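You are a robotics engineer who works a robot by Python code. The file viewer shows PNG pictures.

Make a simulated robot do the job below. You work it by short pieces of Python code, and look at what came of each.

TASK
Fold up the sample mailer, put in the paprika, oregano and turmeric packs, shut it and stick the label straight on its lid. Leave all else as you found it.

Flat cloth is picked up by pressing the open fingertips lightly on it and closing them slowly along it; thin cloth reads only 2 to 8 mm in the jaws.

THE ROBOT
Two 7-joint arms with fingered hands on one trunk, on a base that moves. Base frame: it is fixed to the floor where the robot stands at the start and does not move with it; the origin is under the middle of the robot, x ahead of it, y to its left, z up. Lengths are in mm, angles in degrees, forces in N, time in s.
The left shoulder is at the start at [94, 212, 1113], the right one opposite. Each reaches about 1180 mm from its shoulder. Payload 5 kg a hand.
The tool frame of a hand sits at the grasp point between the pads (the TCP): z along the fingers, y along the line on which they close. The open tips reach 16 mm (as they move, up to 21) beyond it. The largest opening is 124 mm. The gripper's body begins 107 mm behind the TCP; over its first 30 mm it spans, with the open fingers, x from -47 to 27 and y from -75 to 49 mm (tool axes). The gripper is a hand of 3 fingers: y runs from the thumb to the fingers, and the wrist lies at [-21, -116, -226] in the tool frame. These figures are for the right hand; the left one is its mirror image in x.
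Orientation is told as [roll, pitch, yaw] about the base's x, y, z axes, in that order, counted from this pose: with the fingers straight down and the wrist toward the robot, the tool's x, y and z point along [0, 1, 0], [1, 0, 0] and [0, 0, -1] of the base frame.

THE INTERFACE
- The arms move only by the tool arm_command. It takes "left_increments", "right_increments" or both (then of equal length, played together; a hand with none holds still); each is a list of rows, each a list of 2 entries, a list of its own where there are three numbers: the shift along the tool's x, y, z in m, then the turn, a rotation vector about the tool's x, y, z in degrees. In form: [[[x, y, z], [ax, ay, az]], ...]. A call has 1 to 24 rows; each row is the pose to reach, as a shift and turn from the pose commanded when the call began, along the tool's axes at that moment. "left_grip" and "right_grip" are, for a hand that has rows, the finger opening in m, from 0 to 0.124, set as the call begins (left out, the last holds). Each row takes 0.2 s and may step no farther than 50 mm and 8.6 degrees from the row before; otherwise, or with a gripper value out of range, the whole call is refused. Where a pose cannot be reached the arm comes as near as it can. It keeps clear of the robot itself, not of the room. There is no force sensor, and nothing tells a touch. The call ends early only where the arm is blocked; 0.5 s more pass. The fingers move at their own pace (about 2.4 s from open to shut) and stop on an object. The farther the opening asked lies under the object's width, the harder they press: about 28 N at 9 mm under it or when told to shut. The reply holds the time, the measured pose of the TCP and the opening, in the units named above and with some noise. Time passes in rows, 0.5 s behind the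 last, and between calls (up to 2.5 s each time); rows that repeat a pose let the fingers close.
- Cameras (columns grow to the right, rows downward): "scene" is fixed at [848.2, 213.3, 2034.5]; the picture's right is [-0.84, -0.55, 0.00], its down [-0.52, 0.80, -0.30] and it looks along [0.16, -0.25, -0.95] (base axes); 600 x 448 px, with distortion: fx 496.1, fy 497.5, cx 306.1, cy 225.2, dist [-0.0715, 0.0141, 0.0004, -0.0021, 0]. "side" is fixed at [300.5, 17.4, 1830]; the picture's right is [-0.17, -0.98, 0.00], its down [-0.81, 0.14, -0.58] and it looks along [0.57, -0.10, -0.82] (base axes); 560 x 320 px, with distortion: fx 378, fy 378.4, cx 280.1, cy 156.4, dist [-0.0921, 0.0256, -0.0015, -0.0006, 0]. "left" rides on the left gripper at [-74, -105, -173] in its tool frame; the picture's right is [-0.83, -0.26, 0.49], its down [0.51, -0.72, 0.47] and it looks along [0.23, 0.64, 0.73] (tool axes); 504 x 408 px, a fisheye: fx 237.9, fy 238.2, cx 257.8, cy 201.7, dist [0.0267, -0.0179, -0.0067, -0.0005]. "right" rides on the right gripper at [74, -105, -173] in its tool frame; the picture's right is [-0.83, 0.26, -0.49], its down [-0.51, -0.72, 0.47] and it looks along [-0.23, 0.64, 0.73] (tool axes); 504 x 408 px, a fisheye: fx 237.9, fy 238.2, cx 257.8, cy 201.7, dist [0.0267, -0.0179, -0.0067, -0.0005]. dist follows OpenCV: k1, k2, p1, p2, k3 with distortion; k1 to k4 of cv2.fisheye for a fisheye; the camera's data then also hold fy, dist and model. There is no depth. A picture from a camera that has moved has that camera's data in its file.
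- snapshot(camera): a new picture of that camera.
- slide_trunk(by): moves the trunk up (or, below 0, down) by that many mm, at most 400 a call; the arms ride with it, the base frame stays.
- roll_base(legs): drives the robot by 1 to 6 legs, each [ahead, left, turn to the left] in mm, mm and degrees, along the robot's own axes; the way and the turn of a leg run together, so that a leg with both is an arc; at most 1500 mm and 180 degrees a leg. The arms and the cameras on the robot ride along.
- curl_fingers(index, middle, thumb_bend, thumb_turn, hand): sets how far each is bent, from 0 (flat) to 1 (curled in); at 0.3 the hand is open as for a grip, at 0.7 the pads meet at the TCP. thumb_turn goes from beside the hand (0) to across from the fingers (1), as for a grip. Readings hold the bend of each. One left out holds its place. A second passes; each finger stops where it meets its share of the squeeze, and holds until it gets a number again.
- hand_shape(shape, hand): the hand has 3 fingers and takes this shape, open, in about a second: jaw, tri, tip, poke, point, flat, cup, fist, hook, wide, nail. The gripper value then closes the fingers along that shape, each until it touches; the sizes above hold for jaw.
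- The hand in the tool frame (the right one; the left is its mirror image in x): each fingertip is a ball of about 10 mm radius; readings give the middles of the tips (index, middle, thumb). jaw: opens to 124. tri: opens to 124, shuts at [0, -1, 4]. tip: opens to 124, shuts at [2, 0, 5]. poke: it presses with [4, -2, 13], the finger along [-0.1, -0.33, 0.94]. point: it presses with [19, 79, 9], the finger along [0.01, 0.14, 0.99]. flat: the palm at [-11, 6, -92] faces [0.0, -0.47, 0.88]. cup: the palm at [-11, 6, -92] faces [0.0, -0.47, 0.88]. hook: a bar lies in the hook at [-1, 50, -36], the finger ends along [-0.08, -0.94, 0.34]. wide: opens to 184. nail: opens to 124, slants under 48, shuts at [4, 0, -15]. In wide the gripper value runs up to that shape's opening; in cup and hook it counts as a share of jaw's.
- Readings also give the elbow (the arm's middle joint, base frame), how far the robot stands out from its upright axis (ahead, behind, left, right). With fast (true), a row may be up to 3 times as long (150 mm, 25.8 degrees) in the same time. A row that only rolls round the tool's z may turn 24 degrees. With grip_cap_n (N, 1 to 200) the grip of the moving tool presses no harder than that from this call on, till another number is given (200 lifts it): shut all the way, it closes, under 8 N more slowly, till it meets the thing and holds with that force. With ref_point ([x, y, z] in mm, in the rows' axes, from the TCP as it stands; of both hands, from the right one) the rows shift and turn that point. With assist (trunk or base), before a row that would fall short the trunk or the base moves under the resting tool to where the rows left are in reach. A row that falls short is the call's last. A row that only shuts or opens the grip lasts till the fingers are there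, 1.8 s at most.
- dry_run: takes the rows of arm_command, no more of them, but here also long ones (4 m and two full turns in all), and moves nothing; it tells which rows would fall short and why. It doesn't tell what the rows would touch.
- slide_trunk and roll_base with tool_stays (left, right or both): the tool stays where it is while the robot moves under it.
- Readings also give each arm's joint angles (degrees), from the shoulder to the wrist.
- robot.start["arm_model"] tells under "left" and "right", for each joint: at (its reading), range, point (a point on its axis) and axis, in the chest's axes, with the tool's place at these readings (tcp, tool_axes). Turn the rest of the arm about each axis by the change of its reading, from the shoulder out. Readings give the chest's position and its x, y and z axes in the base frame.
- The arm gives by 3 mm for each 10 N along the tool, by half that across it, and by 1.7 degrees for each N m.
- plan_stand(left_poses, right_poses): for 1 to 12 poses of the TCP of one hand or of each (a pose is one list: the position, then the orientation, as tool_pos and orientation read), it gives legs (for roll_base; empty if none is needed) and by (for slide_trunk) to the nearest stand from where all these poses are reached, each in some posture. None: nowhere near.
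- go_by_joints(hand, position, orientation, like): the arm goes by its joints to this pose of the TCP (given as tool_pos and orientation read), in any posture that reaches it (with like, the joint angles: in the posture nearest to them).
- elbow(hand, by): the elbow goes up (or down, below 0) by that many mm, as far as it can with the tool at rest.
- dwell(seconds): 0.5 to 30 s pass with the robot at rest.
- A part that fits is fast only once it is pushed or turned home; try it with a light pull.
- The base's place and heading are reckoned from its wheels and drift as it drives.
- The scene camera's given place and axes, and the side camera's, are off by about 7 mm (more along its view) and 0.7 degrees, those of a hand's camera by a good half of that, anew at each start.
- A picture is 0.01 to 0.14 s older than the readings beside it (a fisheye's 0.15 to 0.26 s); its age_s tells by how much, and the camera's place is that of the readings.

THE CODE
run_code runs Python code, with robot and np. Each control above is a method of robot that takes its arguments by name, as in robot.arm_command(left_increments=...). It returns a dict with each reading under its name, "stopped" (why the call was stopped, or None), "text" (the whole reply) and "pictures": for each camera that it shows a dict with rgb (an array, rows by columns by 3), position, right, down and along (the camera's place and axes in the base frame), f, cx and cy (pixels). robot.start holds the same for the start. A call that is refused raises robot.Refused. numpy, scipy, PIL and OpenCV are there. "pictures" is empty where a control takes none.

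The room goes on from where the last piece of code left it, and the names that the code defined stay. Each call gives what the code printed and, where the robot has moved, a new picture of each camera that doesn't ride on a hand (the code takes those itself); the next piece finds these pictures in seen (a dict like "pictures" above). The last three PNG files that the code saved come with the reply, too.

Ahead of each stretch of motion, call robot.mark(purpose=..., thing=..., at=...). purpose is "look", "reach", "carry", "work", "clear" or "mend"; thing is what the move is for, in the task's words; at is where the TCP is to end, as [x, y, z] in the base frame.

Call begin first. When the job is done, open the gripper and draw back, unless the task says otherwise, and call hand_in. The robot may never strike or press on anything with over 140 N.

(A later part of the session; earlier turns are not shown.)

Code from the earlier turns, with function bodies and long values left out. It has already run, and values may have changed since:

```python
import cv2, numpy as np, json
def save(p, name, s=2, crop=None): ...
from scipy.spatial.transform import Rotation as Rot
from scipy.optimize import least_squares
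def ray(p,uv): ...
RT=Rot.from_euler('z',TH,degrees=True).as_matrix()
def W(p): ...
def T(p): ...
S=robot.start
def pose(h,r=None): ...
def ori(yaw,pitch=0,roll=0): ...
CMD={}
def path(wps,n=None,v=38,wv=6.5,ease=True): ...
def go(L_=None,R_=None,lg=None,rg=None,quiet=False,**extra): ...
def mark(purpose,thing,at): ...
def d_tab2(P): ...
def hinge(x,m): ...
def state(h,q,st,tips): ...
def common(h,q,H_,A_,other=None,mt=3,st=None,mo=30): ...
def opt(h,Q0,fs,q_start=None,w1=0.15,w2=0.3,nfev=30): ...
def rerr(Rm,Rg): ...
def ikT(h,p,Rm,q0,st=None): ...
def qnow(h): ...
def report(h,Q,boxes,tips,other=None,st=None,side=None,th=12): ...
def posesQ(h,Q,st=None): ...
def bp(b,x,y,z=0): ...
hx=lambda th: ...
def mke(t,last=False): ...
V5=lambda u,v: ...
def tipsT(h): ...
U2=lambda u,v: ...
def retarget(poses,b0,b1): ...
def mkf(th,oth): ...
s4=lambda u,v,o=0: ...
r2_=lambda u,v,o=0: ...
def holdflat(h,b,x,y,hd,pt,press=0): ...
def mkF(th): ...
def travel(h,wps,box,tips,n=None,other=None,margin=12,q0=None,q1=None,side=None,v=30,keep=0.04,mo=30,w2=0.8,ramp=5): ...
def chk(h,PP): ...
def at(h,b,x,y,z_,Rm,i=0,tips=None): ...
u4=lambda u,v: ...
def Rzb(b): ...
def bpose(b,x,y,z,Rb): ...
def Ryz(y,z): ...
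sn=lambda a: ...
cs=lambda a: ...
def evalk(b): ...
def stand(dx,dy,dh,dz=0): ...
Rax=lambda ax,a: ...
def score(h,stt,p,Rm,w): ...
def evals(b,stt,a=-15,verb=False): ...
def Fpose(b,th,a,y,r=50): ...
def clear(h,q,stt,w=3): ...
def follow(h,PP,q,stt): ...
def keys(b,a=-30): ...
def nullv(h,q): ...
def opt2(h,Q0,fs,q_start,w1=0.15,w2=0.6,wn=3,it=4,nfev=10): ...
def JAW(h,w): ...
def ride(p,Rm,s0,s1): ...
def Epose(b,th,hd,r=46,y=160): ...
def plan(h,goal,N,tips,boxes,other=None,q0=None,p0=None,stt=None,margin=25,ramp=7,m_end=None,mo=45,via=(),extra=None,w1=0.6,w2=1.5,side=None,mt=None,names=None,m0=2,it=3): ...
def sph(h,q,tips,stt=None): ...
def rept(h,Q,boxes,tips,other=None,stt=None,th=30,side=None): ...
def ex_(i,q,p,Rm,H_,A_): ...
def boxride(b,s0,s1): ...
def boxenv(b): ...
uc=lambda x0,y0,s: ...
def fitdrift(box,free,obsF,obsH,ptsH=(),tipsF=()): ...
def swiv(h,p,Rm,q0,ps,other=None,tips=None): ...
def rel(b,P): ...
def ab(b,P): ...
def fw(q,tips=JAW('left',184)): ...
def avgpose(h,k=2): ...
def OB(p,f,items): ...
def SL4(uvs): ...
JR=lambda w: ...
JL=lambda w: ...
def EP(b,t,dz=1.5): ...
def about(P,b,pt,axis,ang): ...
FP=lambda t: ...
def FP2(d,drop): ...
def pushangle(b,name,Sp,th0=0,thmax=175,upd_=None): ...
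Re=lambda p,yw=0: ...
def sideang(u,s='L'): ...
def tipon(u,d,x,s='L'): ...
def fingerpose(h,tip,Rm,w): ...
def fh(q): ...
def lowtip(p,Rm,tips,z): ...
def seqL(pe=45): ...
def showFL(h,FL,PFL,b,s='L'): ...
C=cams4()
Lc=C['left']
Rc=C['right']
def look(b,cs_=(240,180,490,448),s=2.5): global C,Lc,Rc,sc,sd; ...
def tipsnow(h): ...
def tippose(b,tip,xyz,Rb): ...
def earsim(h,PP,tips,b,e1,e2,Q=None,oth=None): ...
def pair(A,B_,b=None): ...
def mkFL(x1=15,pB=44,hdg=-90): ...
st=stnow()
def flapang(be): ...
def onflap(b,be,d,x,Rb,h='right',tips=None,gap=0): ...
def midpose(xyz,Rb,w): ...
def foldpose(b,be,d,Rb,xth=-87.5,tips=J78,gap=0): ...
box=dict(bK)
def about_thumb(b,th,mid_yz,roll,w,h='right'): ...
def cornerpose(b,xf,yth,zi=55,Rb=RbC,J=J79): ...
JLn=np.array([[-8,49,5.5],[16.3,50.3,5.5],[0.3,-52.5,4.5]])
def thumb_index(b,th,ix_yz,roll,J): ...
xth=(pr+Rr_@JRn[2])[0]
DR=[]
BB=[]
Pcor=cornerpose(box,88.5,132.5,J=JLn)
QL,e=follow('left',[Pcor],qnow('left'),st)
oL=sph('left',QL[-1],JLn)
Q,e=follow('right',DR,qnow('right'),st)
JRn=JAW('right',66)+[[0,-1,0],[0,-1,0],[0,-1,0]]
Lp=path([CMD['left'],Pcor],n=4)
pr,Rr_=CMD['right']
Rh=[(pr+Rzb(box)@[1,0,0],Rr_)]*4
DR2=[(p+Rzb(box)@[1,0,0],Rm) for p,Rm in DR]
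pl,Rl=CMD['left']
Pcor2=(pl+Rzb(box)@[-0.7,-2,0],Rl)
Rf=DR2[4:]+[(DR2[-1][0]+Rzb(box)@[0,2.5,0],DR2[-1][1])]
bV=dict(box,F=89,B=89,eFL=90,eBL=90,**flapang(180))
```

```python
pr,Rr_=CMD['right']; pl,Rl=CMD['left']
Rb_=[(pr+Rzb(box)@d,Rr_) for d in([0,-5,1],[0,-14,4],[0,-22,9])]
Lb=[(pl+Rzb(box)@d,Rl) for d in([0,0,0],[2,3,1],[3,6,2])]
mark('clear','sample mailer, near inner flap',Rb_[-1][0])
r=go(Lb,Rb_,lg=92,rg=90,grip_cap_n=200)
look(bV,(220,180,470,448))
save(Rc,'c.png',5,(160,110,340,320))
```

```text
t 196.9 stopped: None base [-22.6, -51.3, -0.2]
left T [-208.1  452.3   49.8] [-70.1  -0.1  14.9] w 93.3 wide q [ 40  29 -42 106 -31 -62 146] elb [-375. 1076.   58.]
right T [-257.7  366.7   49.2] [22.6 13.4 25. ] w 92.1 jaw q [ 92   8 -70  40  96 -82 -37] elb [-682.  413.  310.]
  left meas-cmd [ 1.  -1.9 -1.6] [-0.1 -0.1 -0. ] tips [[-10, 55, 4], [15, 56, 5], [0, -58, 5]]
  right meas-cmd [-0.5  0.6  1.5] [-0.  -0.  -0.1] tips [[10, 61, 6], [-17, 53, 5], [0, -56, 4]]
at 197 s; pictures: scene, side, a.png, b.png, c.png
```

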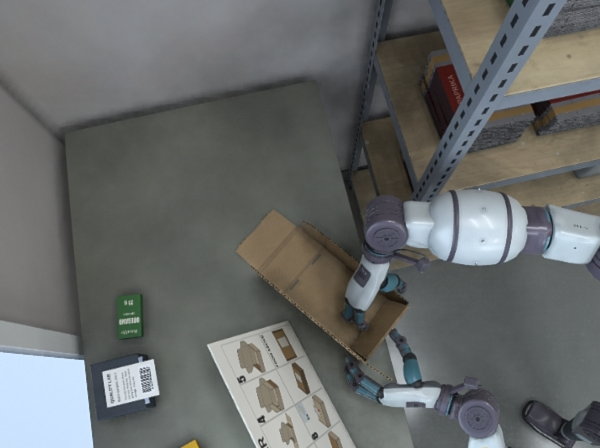

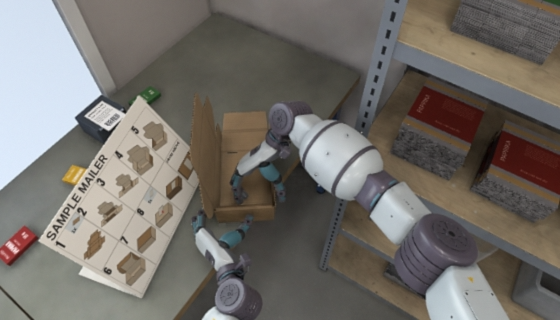

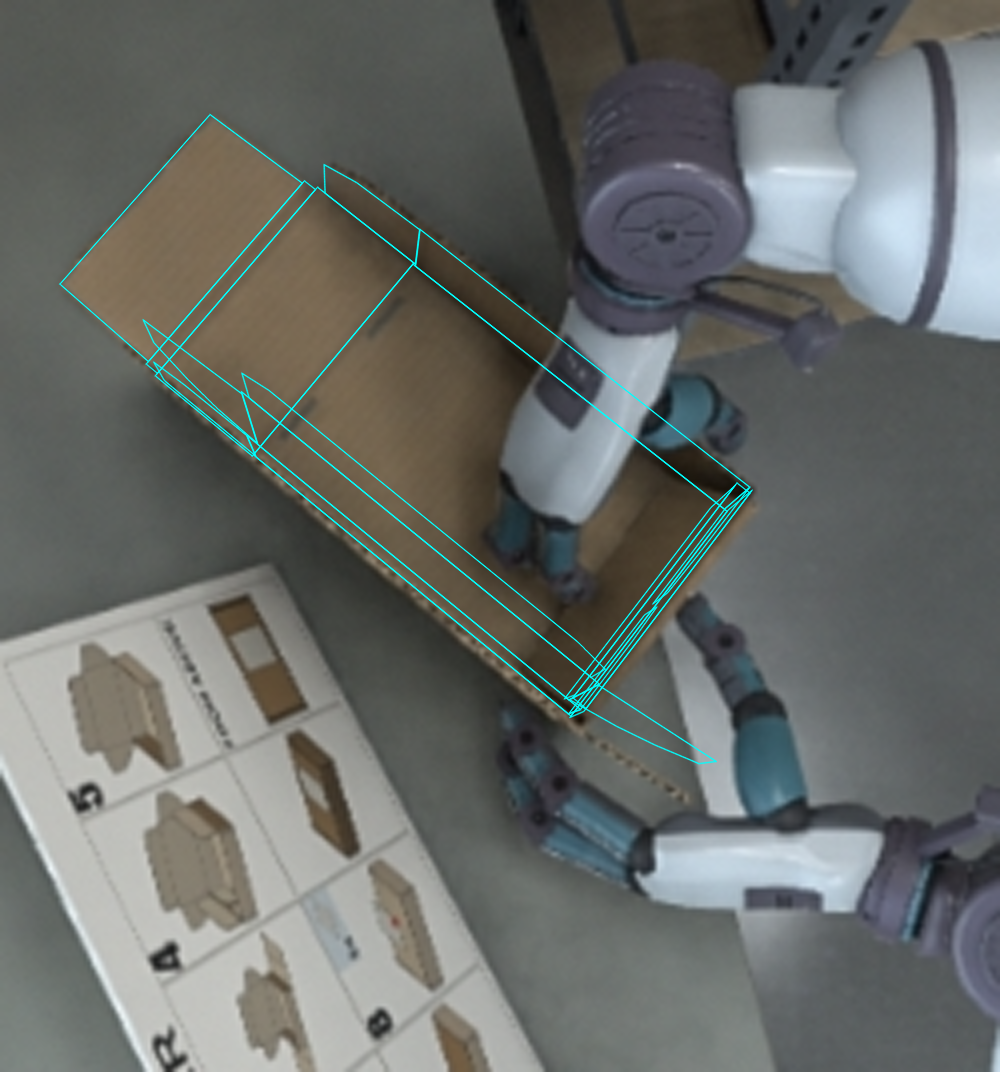

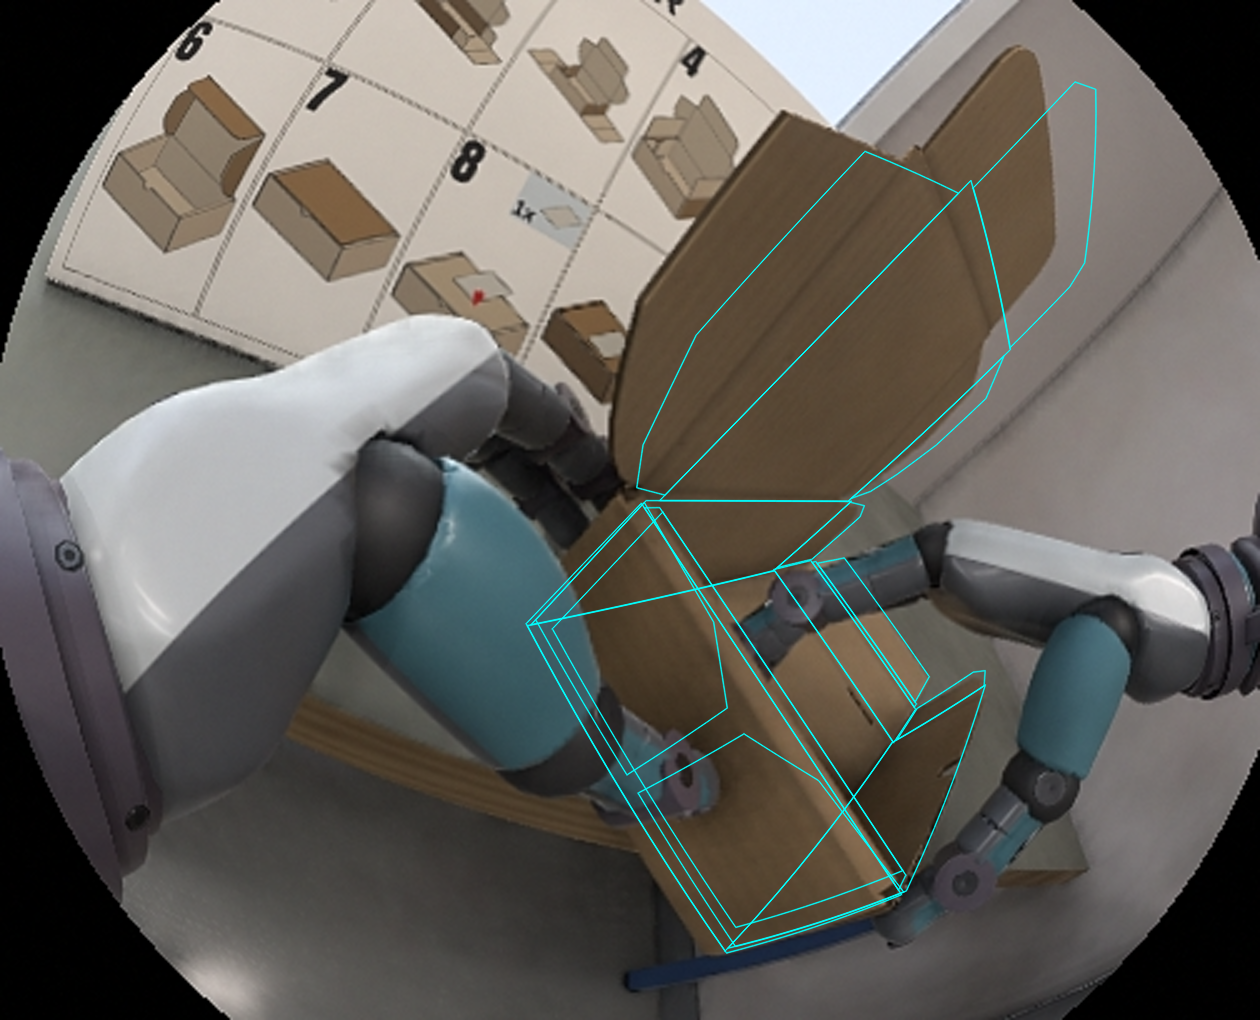

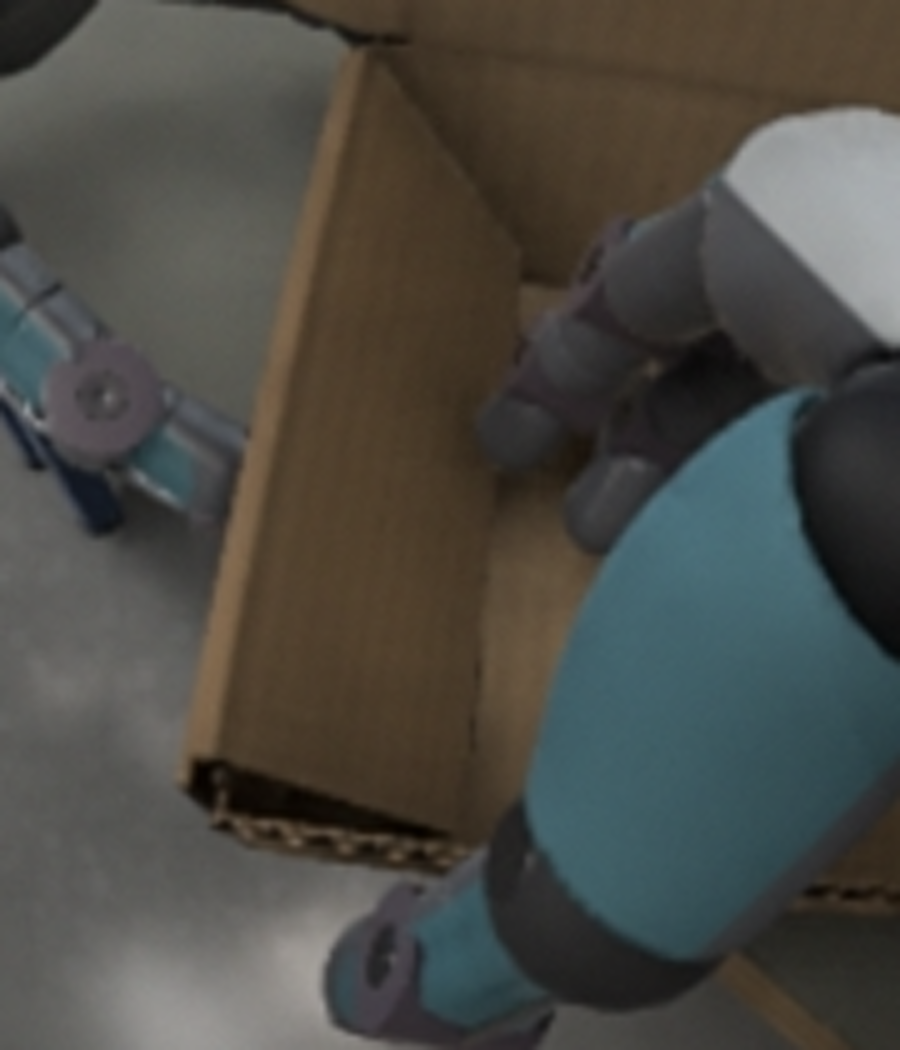

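```python
Ppush=Rf[-1]; pm=Ppush[0]+[-1.5,-0.9,1.7]; p1,R1=pose('right')
def recam(pic,P1,P2):
    c=dict(pic); dR=RT@P2[1]@P1[1].T@RT.T
    c['position']=W(P2[0])+dR@(np.array(pic['position'])-W(P1[0]))
    for k in('right','down','along'): c[k]=dR@np.array(pic[k])
    return c
Rp=recam(Rc,(p1,R1),(pm,Rot.from_rotvec(np.radians([-0.4,-0.3,-0.3])).as_matrix()@Ppush[1]))
f5=uc(160,110,5)
def onplane(pic,uv,b,ax,val):
    d=RT.T@ray(pic,uv)[0]; o=T(np.array(pic['position'])); o=rel(b,(o,np.eye(3)))[0]; d=Rzb(b).T@d; return (o+d*(val-o[ax])/d[ax]).round(1)
print('cam',rel(box,(T(np.array(Rp['position'])),np.eye(3)))[0])
for nm,uv,z in[('flap bottom B',(490,265),3),('flap bottom mid',(442,590),3),('flap bottom F',(415,800),3),('strip out B',(468,50),79),('strip in B',(502,45),80),('strip out F',(355,808),79),('strip in F',(408,785),80),('F top',(450,825),79)]: print(nm,onplane(Rp,f5(*uv),box,2,z))
print('now'); 
for nm,uv,ax,v in[('flap end B',(522,250),0,71),('flap end F',(470,835),0,-71),('strip out F',(180,785),2,78),('strip in F',(222,755),0,-73),('strip in B',(372,52),0,73),('F top corner',(215,820),2,79)]: print(nm,onplane(Rc,f5(*uv),box,ax,v))
save(Rc,'c.png',10,(185,230,275,300)); save(Lc,'b.png',10,(320,310,400,390))
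```

```text
cam [-106.02256244  110.0592302   253.04878989]
flap bottom B [ 73.8 108.8   3. ]
flap bottom mid [-15.4 111.1   3. ]
flap bottom F [-62.9 111.7   3. ]
strip out B [ 73.1 118.9  79. ]
strip in B [ 74.7 112.1  80. ]
strip out F [-78.3 119.8  79. ]
strip in F [-74.1 112.5  80. ]
F top [-79.1 105.7  79. ]
now
flap end B [71.  80.7 25.8]
flap end F [-71.   79.1  36.1]
strip out F [-75.4 126.3  78. ]
strip in F [-73.  117.2  95.9]
strip in B [ 73.  117.3  86.1]
F top corner [-80.1 119.7  79. ]
at 197 s; pictures: c.png, b.png
```

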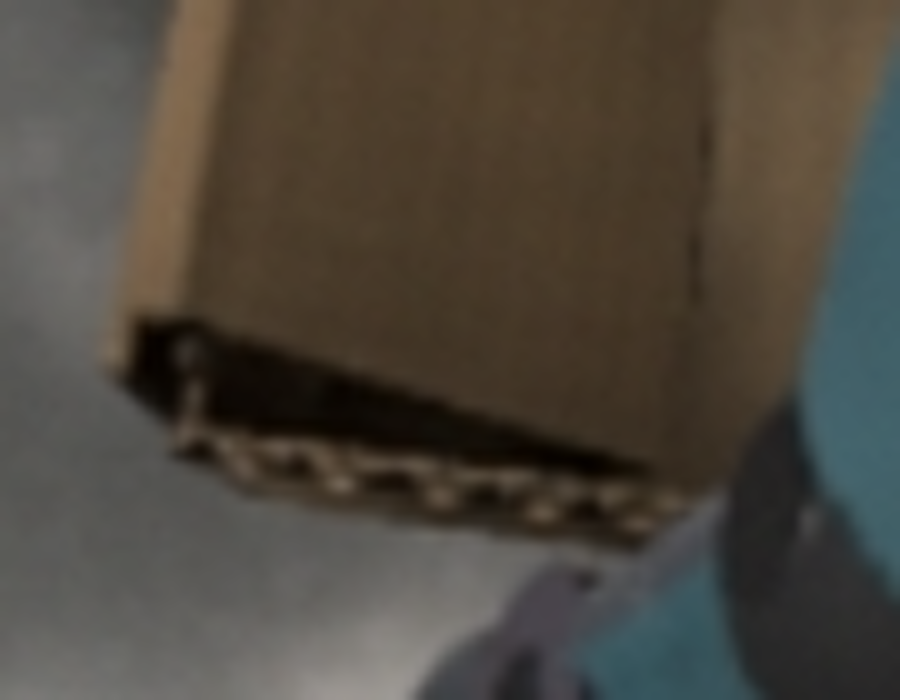

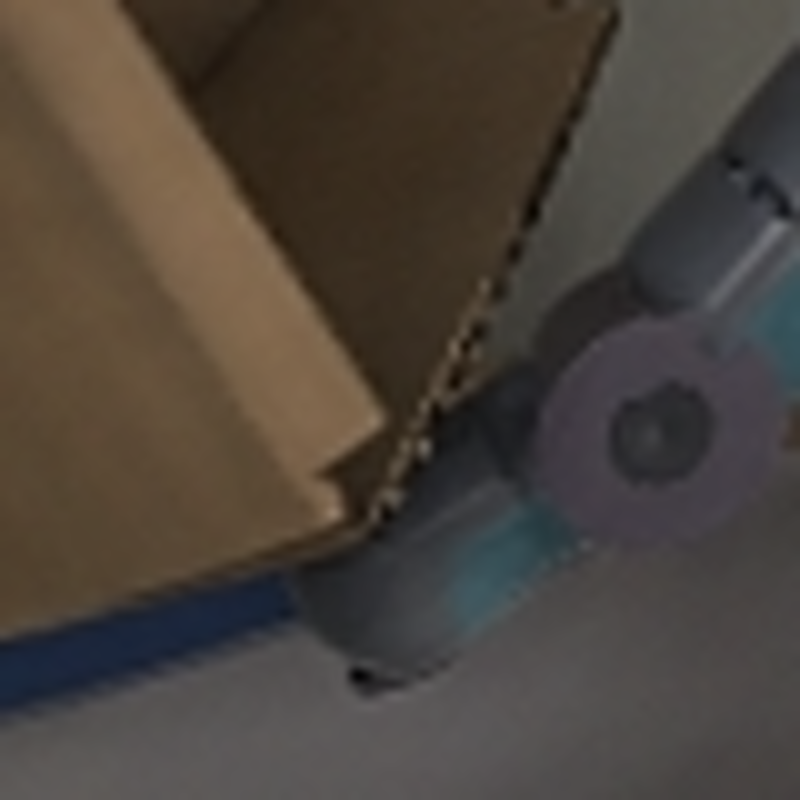

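```python
JR90=np.array(S['right_fingertips']); JL92=np.array(S['left_fingertips'])
print([rel(box,(t,np.eye(3)))[0].round(1).tolist() for t in tipsT('right')],[rel(box,(t,np.eye(3)))[0].round(1).tolist() for t in tipsT('left')])
RbC2=Rax('y',-4)@Re(20,-19)
Pcor=cornerpose(box,88.5,132.5,zi=45,Rb=RbC2,J=JAW('left',92)+[[0,0,0],[0,0,0],[0,-1,1]]); print([rel(box,(Pcor[0]+Pcor[1]@x,Pcor[1]))[0].round().tolist() for x in JL92])
QL,e=follow('left',[Pcor],qnow('left'),st); rept('left',QL,bV,JL92,th=15)
pr,Rr_=CMD['right']; J76=JAW('right',76)
x_now=rel(box,(pr+Rr_@J76[2],Rr_))[0][0]; print('thumb x at 76',x_now)
```

```text
[[17.3, 79.4, 34.0], [3.2, 56.4, 26.4], [-96.4, 91.6, 58.9]] [[96.5, 92.6, 57.3], [100.0, 99.7, 33.6], [-8.4, 136.3, 48.3]]
[[89.0, 92.0, 46.0], [93.0, 100.0, 23.0], [-17.0, 132.0, 30.0]]
0 [39, 117, 35] [40, 27, -43, 104, -36, -64, 146] table:13 | B:1#13 eFL:3#26 eBL:12#12 SL:1#26 IL:10#26
thumb x at 76 -89.35366515032909
at 197 s; pictures: none, as the robot has not moved
```

```python
RbC2=Rax('y',-5)@Re(20,-32); JL92=JAW('left',92)+[[0,0,0],[0,0,0],[0,-1,1]]
Pc1=cornerpose(box,92,135,zi=46,Rb=RbC2,J=JL92); print([rel(box,(Pc1[0]+Pc1[1]@x,Pc1[1]))[0].round().tolist() for x in JL92])
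Lp=path([CMD['left'],Pc1],n=5); QL,e=follow('left',Lp,qnow('left'),st); rept('left',QL,dict(bV,B=85,SL=85),JL92,sph('right',qnow('right'),JR90),th=12)
pr,Rr_=CMD['right']; Rp_=[(pr+Rzb(box)@[1,1.5*i,-0.8*i],Rr_) for i in range(1,6)]
mark('mend','sample mailer, near inner flap',Rp_[-1][0])
r=go(Lp,Rp_,rg=70,grip_cap_n=6)
for h in('left','right'): print(h,[rel(box,(t,np.eye(3)))[0].round(1).tolist() for t in tipsnow(h)[0]])
look(dict(bV,**flapang(155)),(220,180,470,448))
```

```text
[[92.0, 72.0, 46.0], [99.0, 79.0, 23.0], [-0.0, 135.0, 30.0]]
0 [48, 119, 49] [40, 30, -42, 106, -30, -60, 146] table:23 oth:42 | B:5#13 eFL:9#26 SL:3#26
1 [49, 116, 45] [41, 31, -42, 105, -29, -57, 145] table:20 oth:40 | B:4#13 eFL:9#26 eBL:12#26 SL:3#26 IL:12#26
2 [49, 113, 42] [42, 33, -43, 105, -27, -55, 144] table:18 oth:38 | B:3#13 eFL:8#26 eBL:10#26 SL:2#26 IL:11#26
3 [50, 110, 38] [42, 34, -44, 104, -26, -52, 143] table:15 oth:37 | B:2#13 eFL:7#26 eBL:9#26 SL:2#26 IL:11#26
4 [50, 108, 36] [43, 35, -44, 103, -26, -50, 143] table:13 oth:36 | B:1#13 eFL:7#26 eBL:8#26 SL:2#26 IL:11#26
t 198.5 stopped: None base [-22.6, -51.3, -0.2]
left T [-198.7  444.7   34.2] [-67.3  -4.3   3.8] w 95.0 wide q [ 43  35 -44 104 -26 -50 143] elb [-338. 1098.   84.]
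right T [-263.7  371.3   45.7] [22.5 13.4 25. ] w 63.8 jaw q [ 91   9 -70  43  95 -82 -35] elb [-689.  411.  305.]
  left meas-cmd [ 0.7  0.4 -1.6] [ 0.  -0.1 -0. ] tips [[-9, 56, 5], [15, 56, 5], [0, -58, 5]]
  right meas-cmd [-3.  -1.4  2. ] [-0.1 -0.  -0.1] tips [[8, 41, 5], [-16, 41, 4], [0, -43, 4]]
left [[93.2, 70.3, 45.0], [99.5, 77.0, 23.0], [0.1, 134.0, 29.0]]
right [[-2.2, 88.5, 33.0], [-8.1, 67.8, 26.0], [-84.5, 96.0, 51.0]]
at 199 s; pictures: scene, side, a.png, b.png, c.png
```

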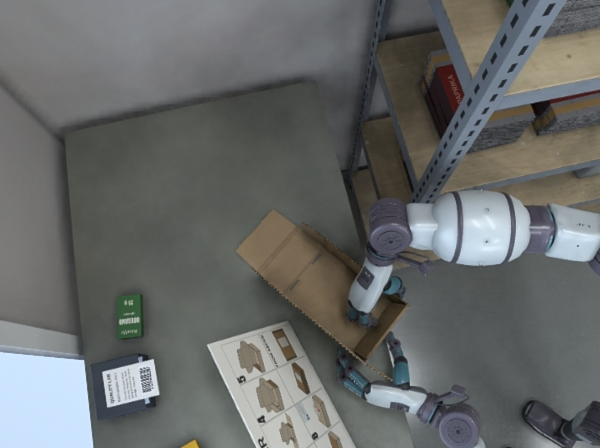

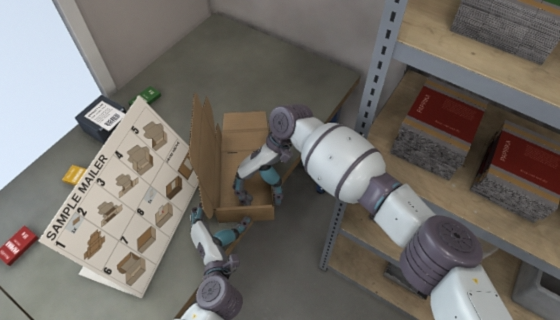

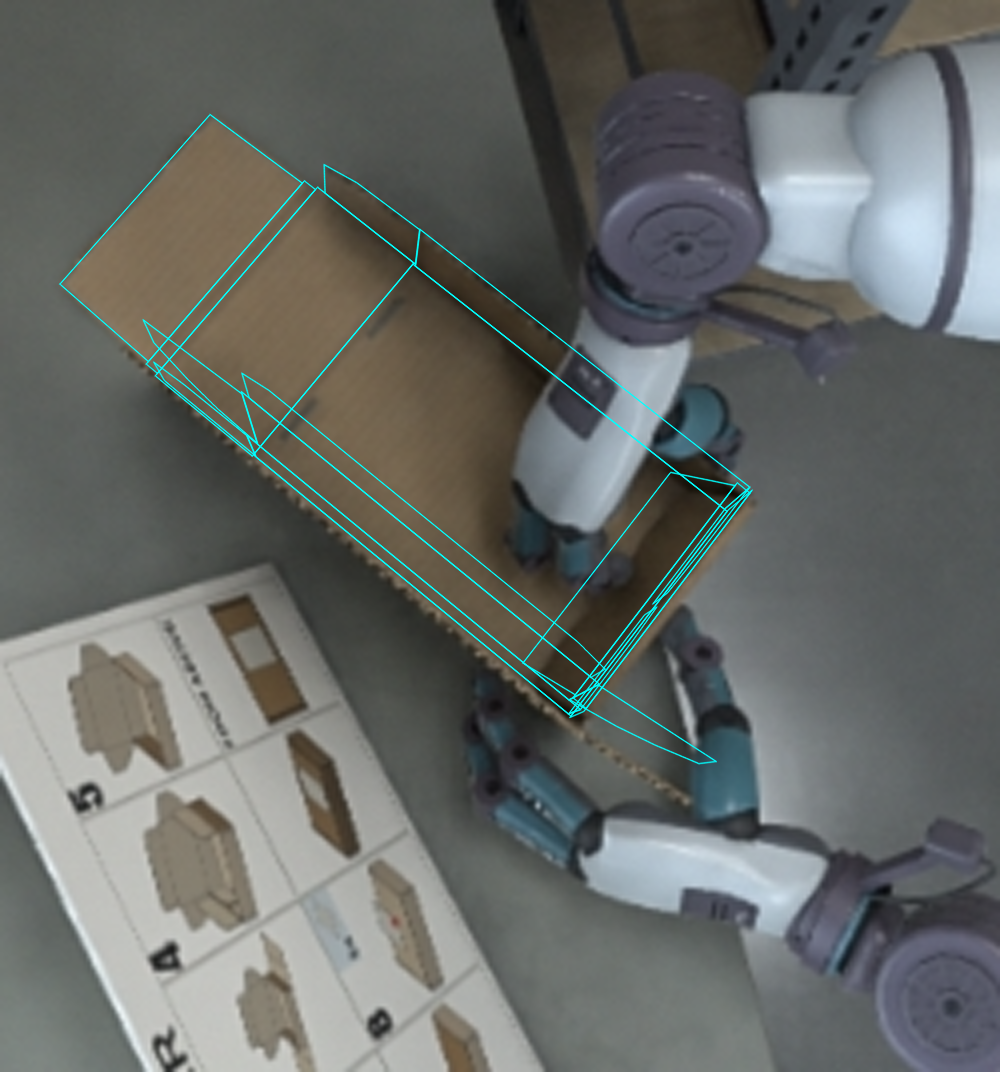

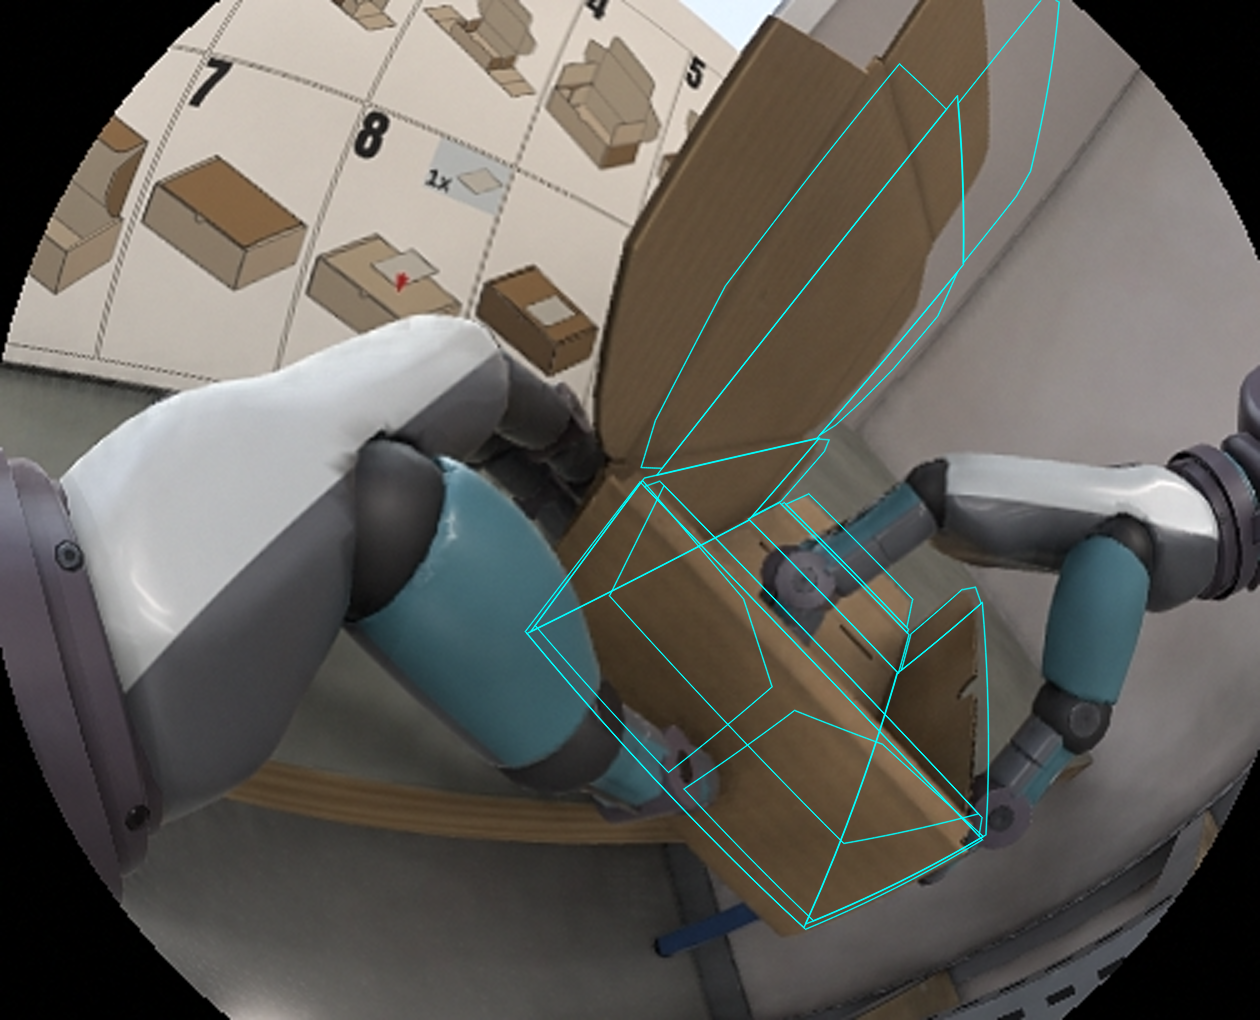

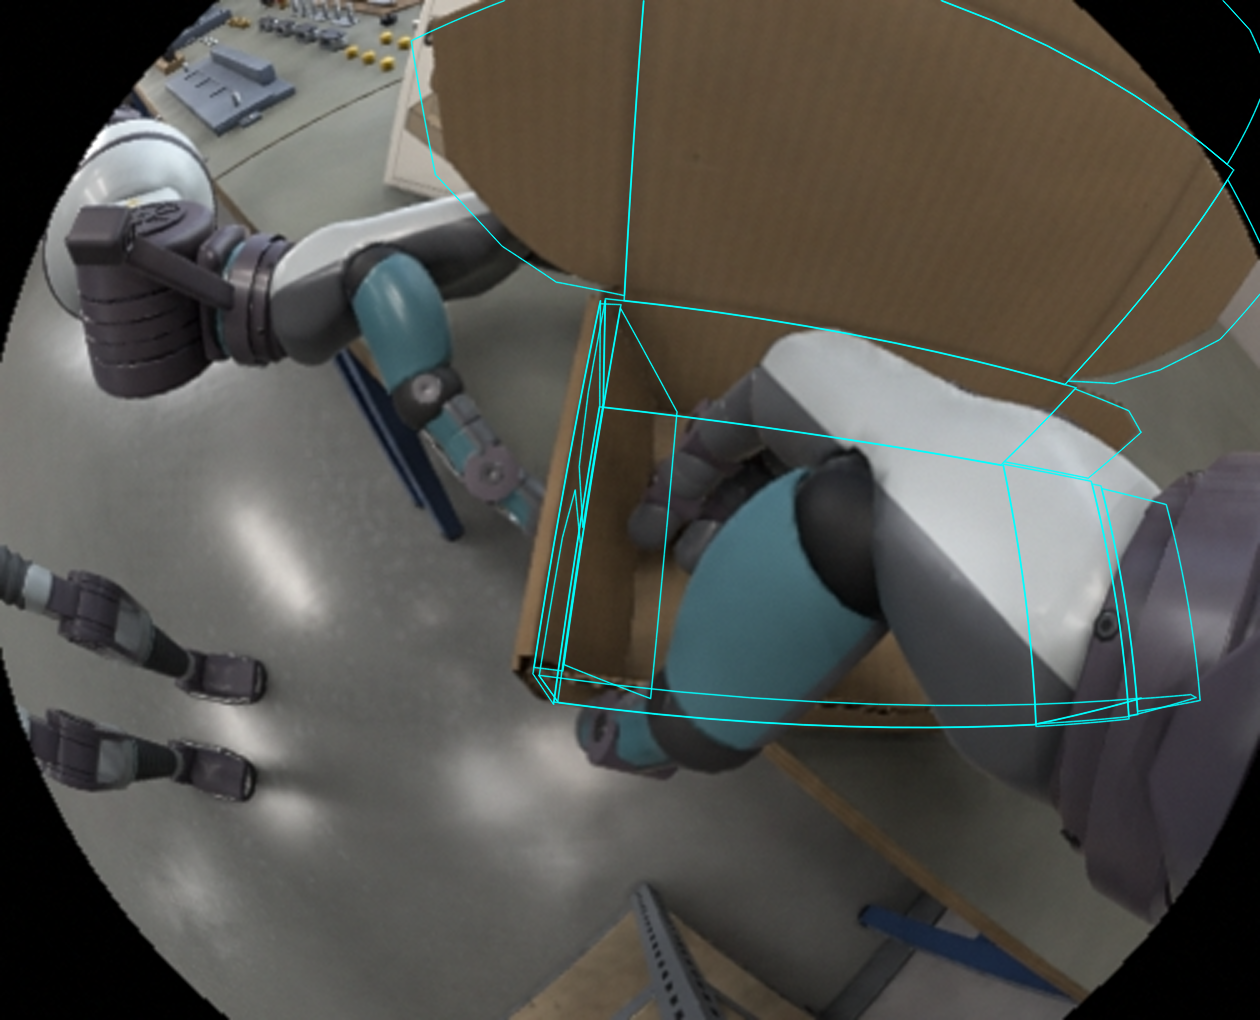

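```python
J66=JAW('right',66)+[[0,-1,0],[0,-1,0],[0,-1,0]]
Rf=[thumb_index(box,(-86,yt,zt),ix,-22,J66)[0] for yt,zt,ix in[(98,49,(92.5,31)),(100,47,(97.5,29)),(102,46,(102,27.5)),(104,45,(106,26.5)),(106,44,(109.5,25.5)),(107,43,(112,25)),(107,43,(112,25))]]
pl,Rl=CMD['left']; Lf=[(pl+Rzb(box)@d,Rl) for d in([-2.5,-1,0],[-4.5,-2,0],[-4.5,-2.5,0],[-4.5,-4,0],[-4.5,-6,0],[-4.5,-8,0],[-4.5,-8,0])]
print(chk('right',Rf),[rel(box,(Rf[-1][0]+Rf[-1][1]@x,Rf[-1][1]))[0].round().tolist() for x in J66])
Q,e=follow('right',Rf,qnow('right'),st); rept('right',Q[-3:],dict(bV,**flapang(180)),J66,th=6)
mark('work','sample mailer, near inner flap',Rf[-1][0])
r=go(Lf,Rf,rg=66,grip_cap_n=40)
for h in('left','right'): print(h,[rel(box,(t,np.eye(3)))[0].round(1).tolist() for t in tipsT(h)], (Rzb(box).T@(pose(h)[0]-CMD[h][0])).round(1))
look(None,(220,180,470,448)); CP=C
save(Lc,'b.png',4,(200,150,440,400)); save(Rc,'c.png',5,(160,110,340,320))
```

```text
(4, np.float64(2.0)) [[-2.0, 112.0, 25.0], [-4.0, 89.0, 16.0], [-86.0, 107.0, 43.0]]
0 [-42, 102, 36] [91, 7, -70, 41, 96, -85, -42] table:6 | base:4#19 F:-5#25 eFL:-2#13 eBL:-0#13 SL:-0#13 IL:-9#13
1 [-42, 104, 36] [91, 7, -70, 41, 96, -85, -43] table:6 | base:3#19 F:-5#25 eFL:-4#13 eBL:-2#13 SL:-3#13 TL:5#9 IL:-10#13
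2 [-42, 104, 36] [91, 7, -70, 41, 96, -85, -43] table:6 | base:3#19 F:-5#25 eFL:-4#13 eBL:-2#13 SL:-3#13 TL:5#9 IL:-10#13
t 200.5 stopped: None base [-22.6, -51.3, -0.2]
left T [-197.6  438.2   35.7] [-67.1  -4.1   3. ] w 92.7 wide q [ 43  35 -44 103 -24 -49 142] elb [-335. 1089.   87.]
right T [-273.2  382.1   38.2] [22.1 12.7 32.2] w 66.3 jaw q [ 91   9 -71  44  97 -84 -41] elb [-689.  409.  302.]
  left meas-cmd [ 0.8  3.1 -0.1] [ 0.2  0.2 -0.8] tips [[-8, 56, 5], [15, 54, 4], [2, -60, 3]]
  right meas-cmd [-1.5 -5.   2.5] [-0.2 -0.6 -1.1] tips [[7, 42, 5], [-14, 43, 4], [0, -46, 3]]
left [[89.8, 65.2, 45.0], [95.5, 73.4, 24.3], [-3.1, 132.9, 28.1]] [ 2.4  2.  -0.1]
right [[-5.2, 106.2, 27.2], [-7.5, 86.3, 19.8], [-91.1, 104.7, 45.6]] [-4.1 -3.2  2.5]
at 200 s; pictures: scene, side, a.png, b.png, c.png
```

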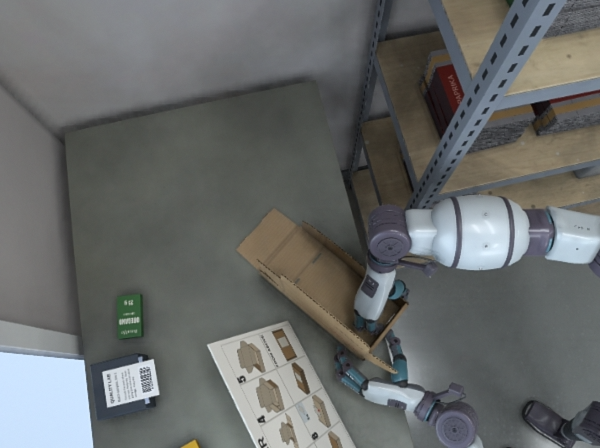

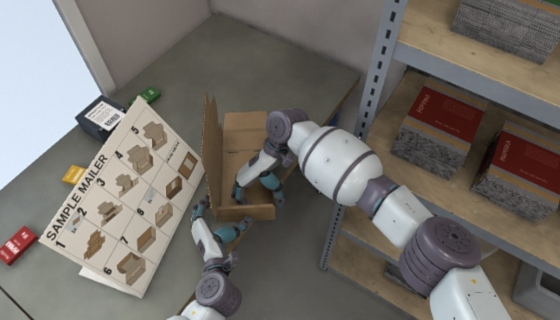

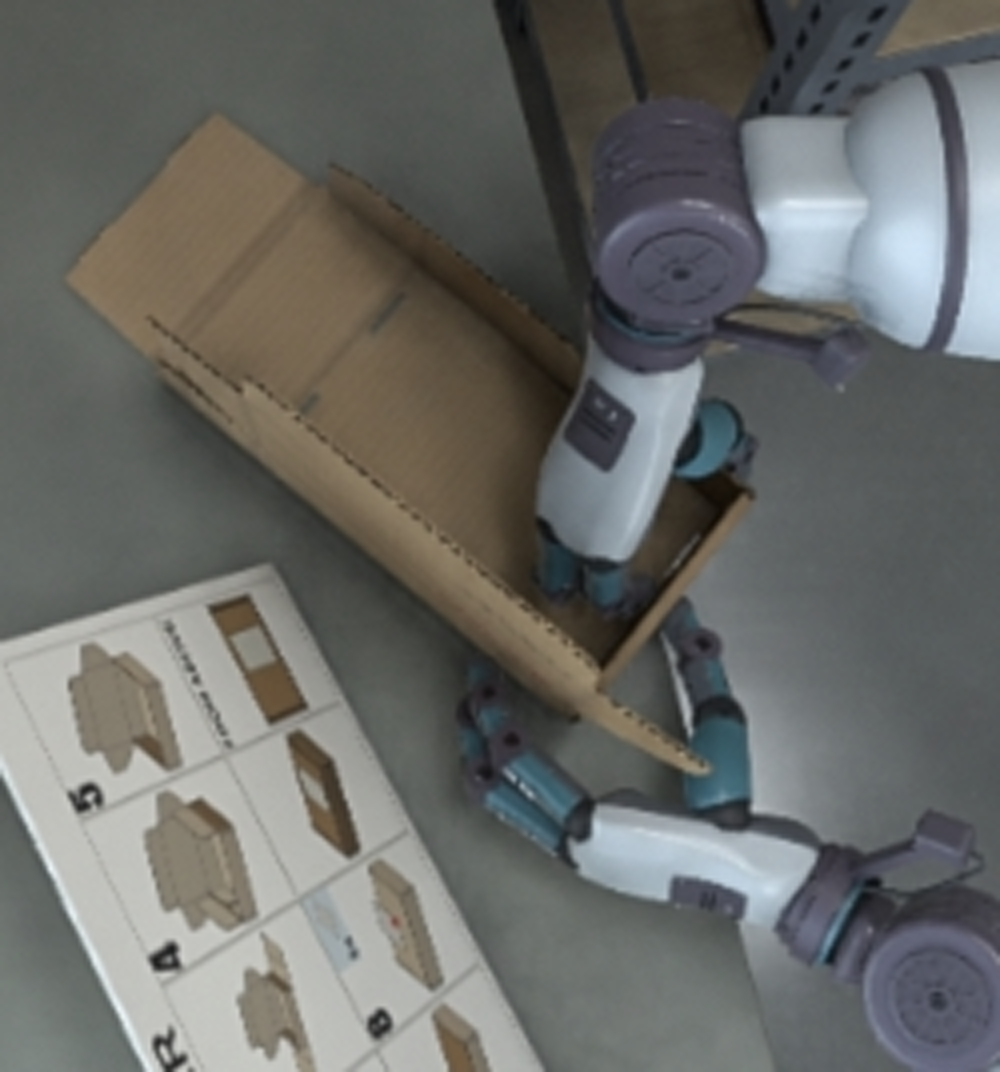

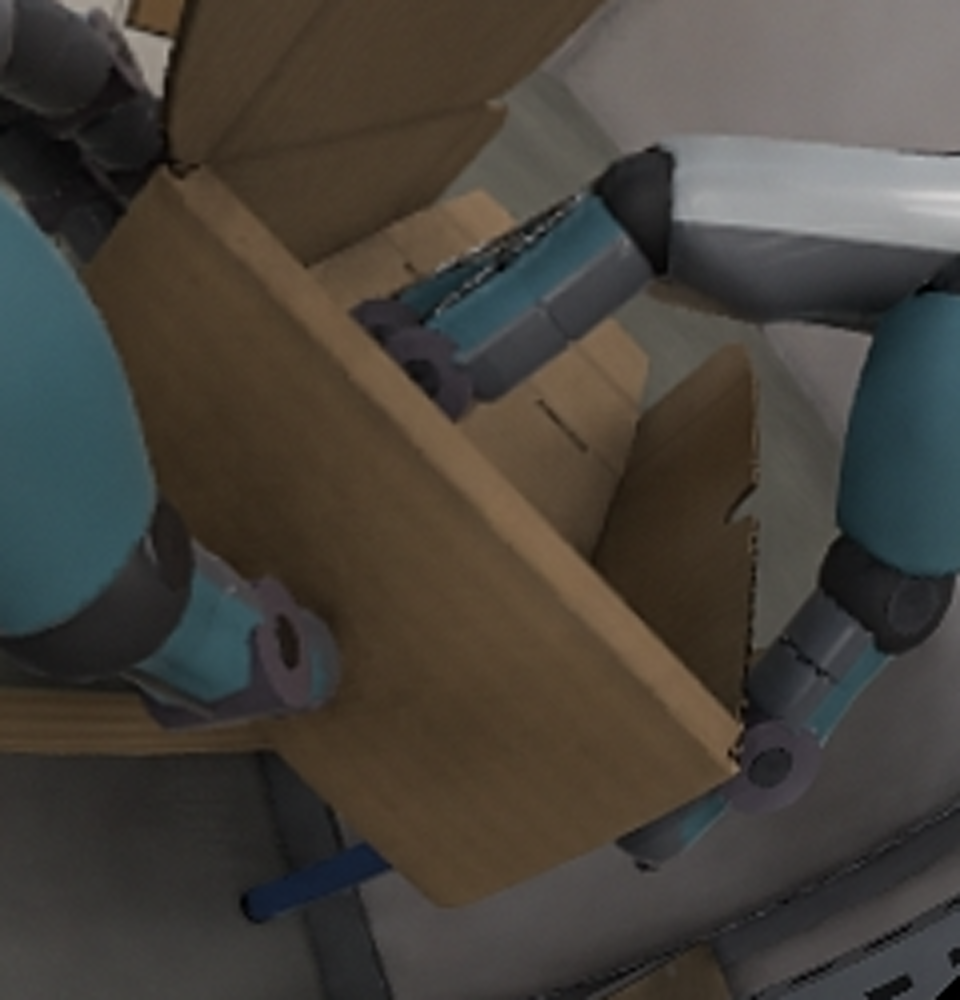

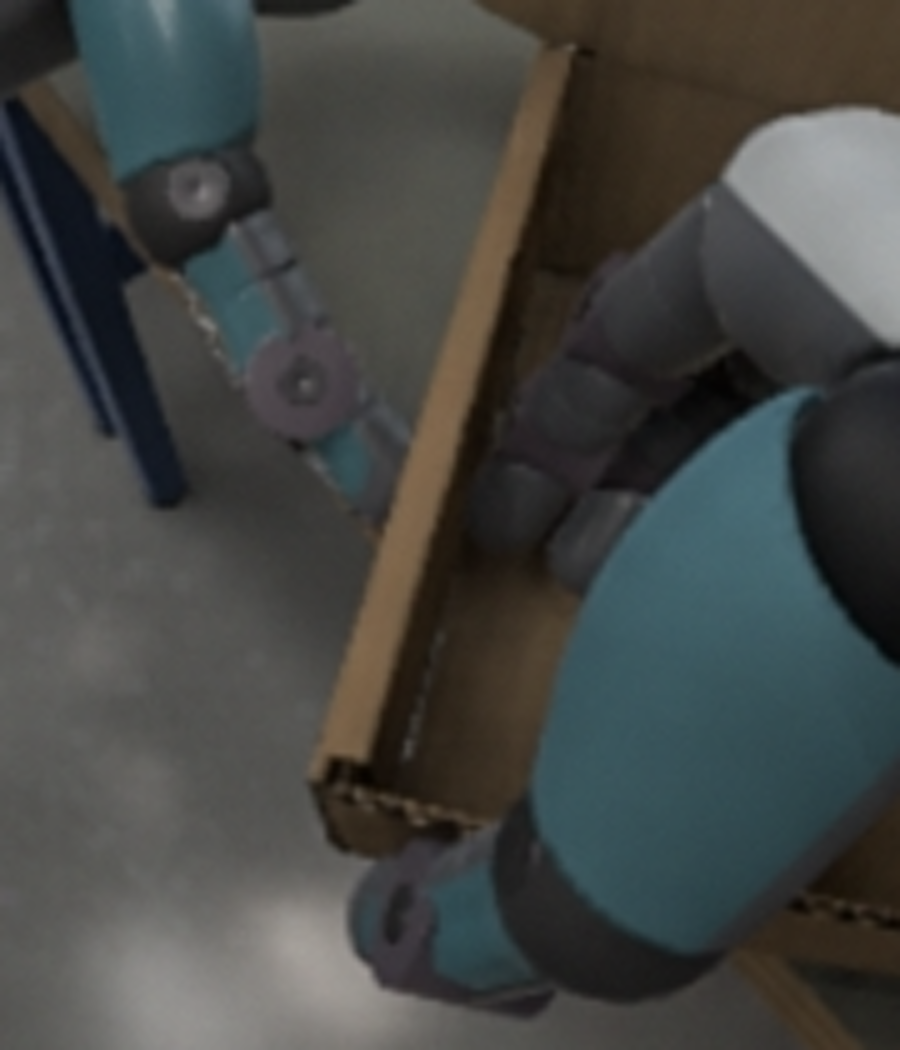

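```python
pr,Rr_=CMD['right']; pl,Rl=CMD['left']
Rb_=[(pr+Rzb(box)@d,Rr_) for d in([-1,-7,1],[-2,-15,4],[-3,-26,12])]
Lb=[(pl+Rzb(box)@d,Rl) for d in([1,5,0],[4,10,1],[8,16,3])]
mark('clear','sample mailer, near inner flap',Rb_[-1][0])
r=go(Lb,Rb_,rg=90,grip_cap_n=200)
look(dict(bV,**flapang(180)),(220,180,470,448))
save(Rc,'c.png',5,(160,110,340,320))
```

```text
t 201.8 stopped: None base [-22.6, -51.3, -0.2]
left T [-199.4  449.6   38. ] [-67.3  -4.3   3.9] w 90.7 wide q [ 42  36 -44 105 -26 -51 143] elb [-340. 1100.   85.]
right T [-261.2  364.2   48.2] [22.5 13.  33.3] w 91.8 jaw q [ 93   4 -70  33  97 -86 -47] elb [-656.  431.  320.]
  left meas-cmd [ 2.  -3.2 -0.8] [ 0.  -0.1  0.1] tips [[-8, 56, 5], [15, 54, 4], [-2, -55, 4]]
  right meas-cmd [-2.3 -0.   0.5] [-0.1 -0.1 -0.1] tips [[11, 58, 4], [-17, 54, 5], [0, -56, 4]]
at 202 s; pictures: scene, side, a.png, b.png, c.png
```

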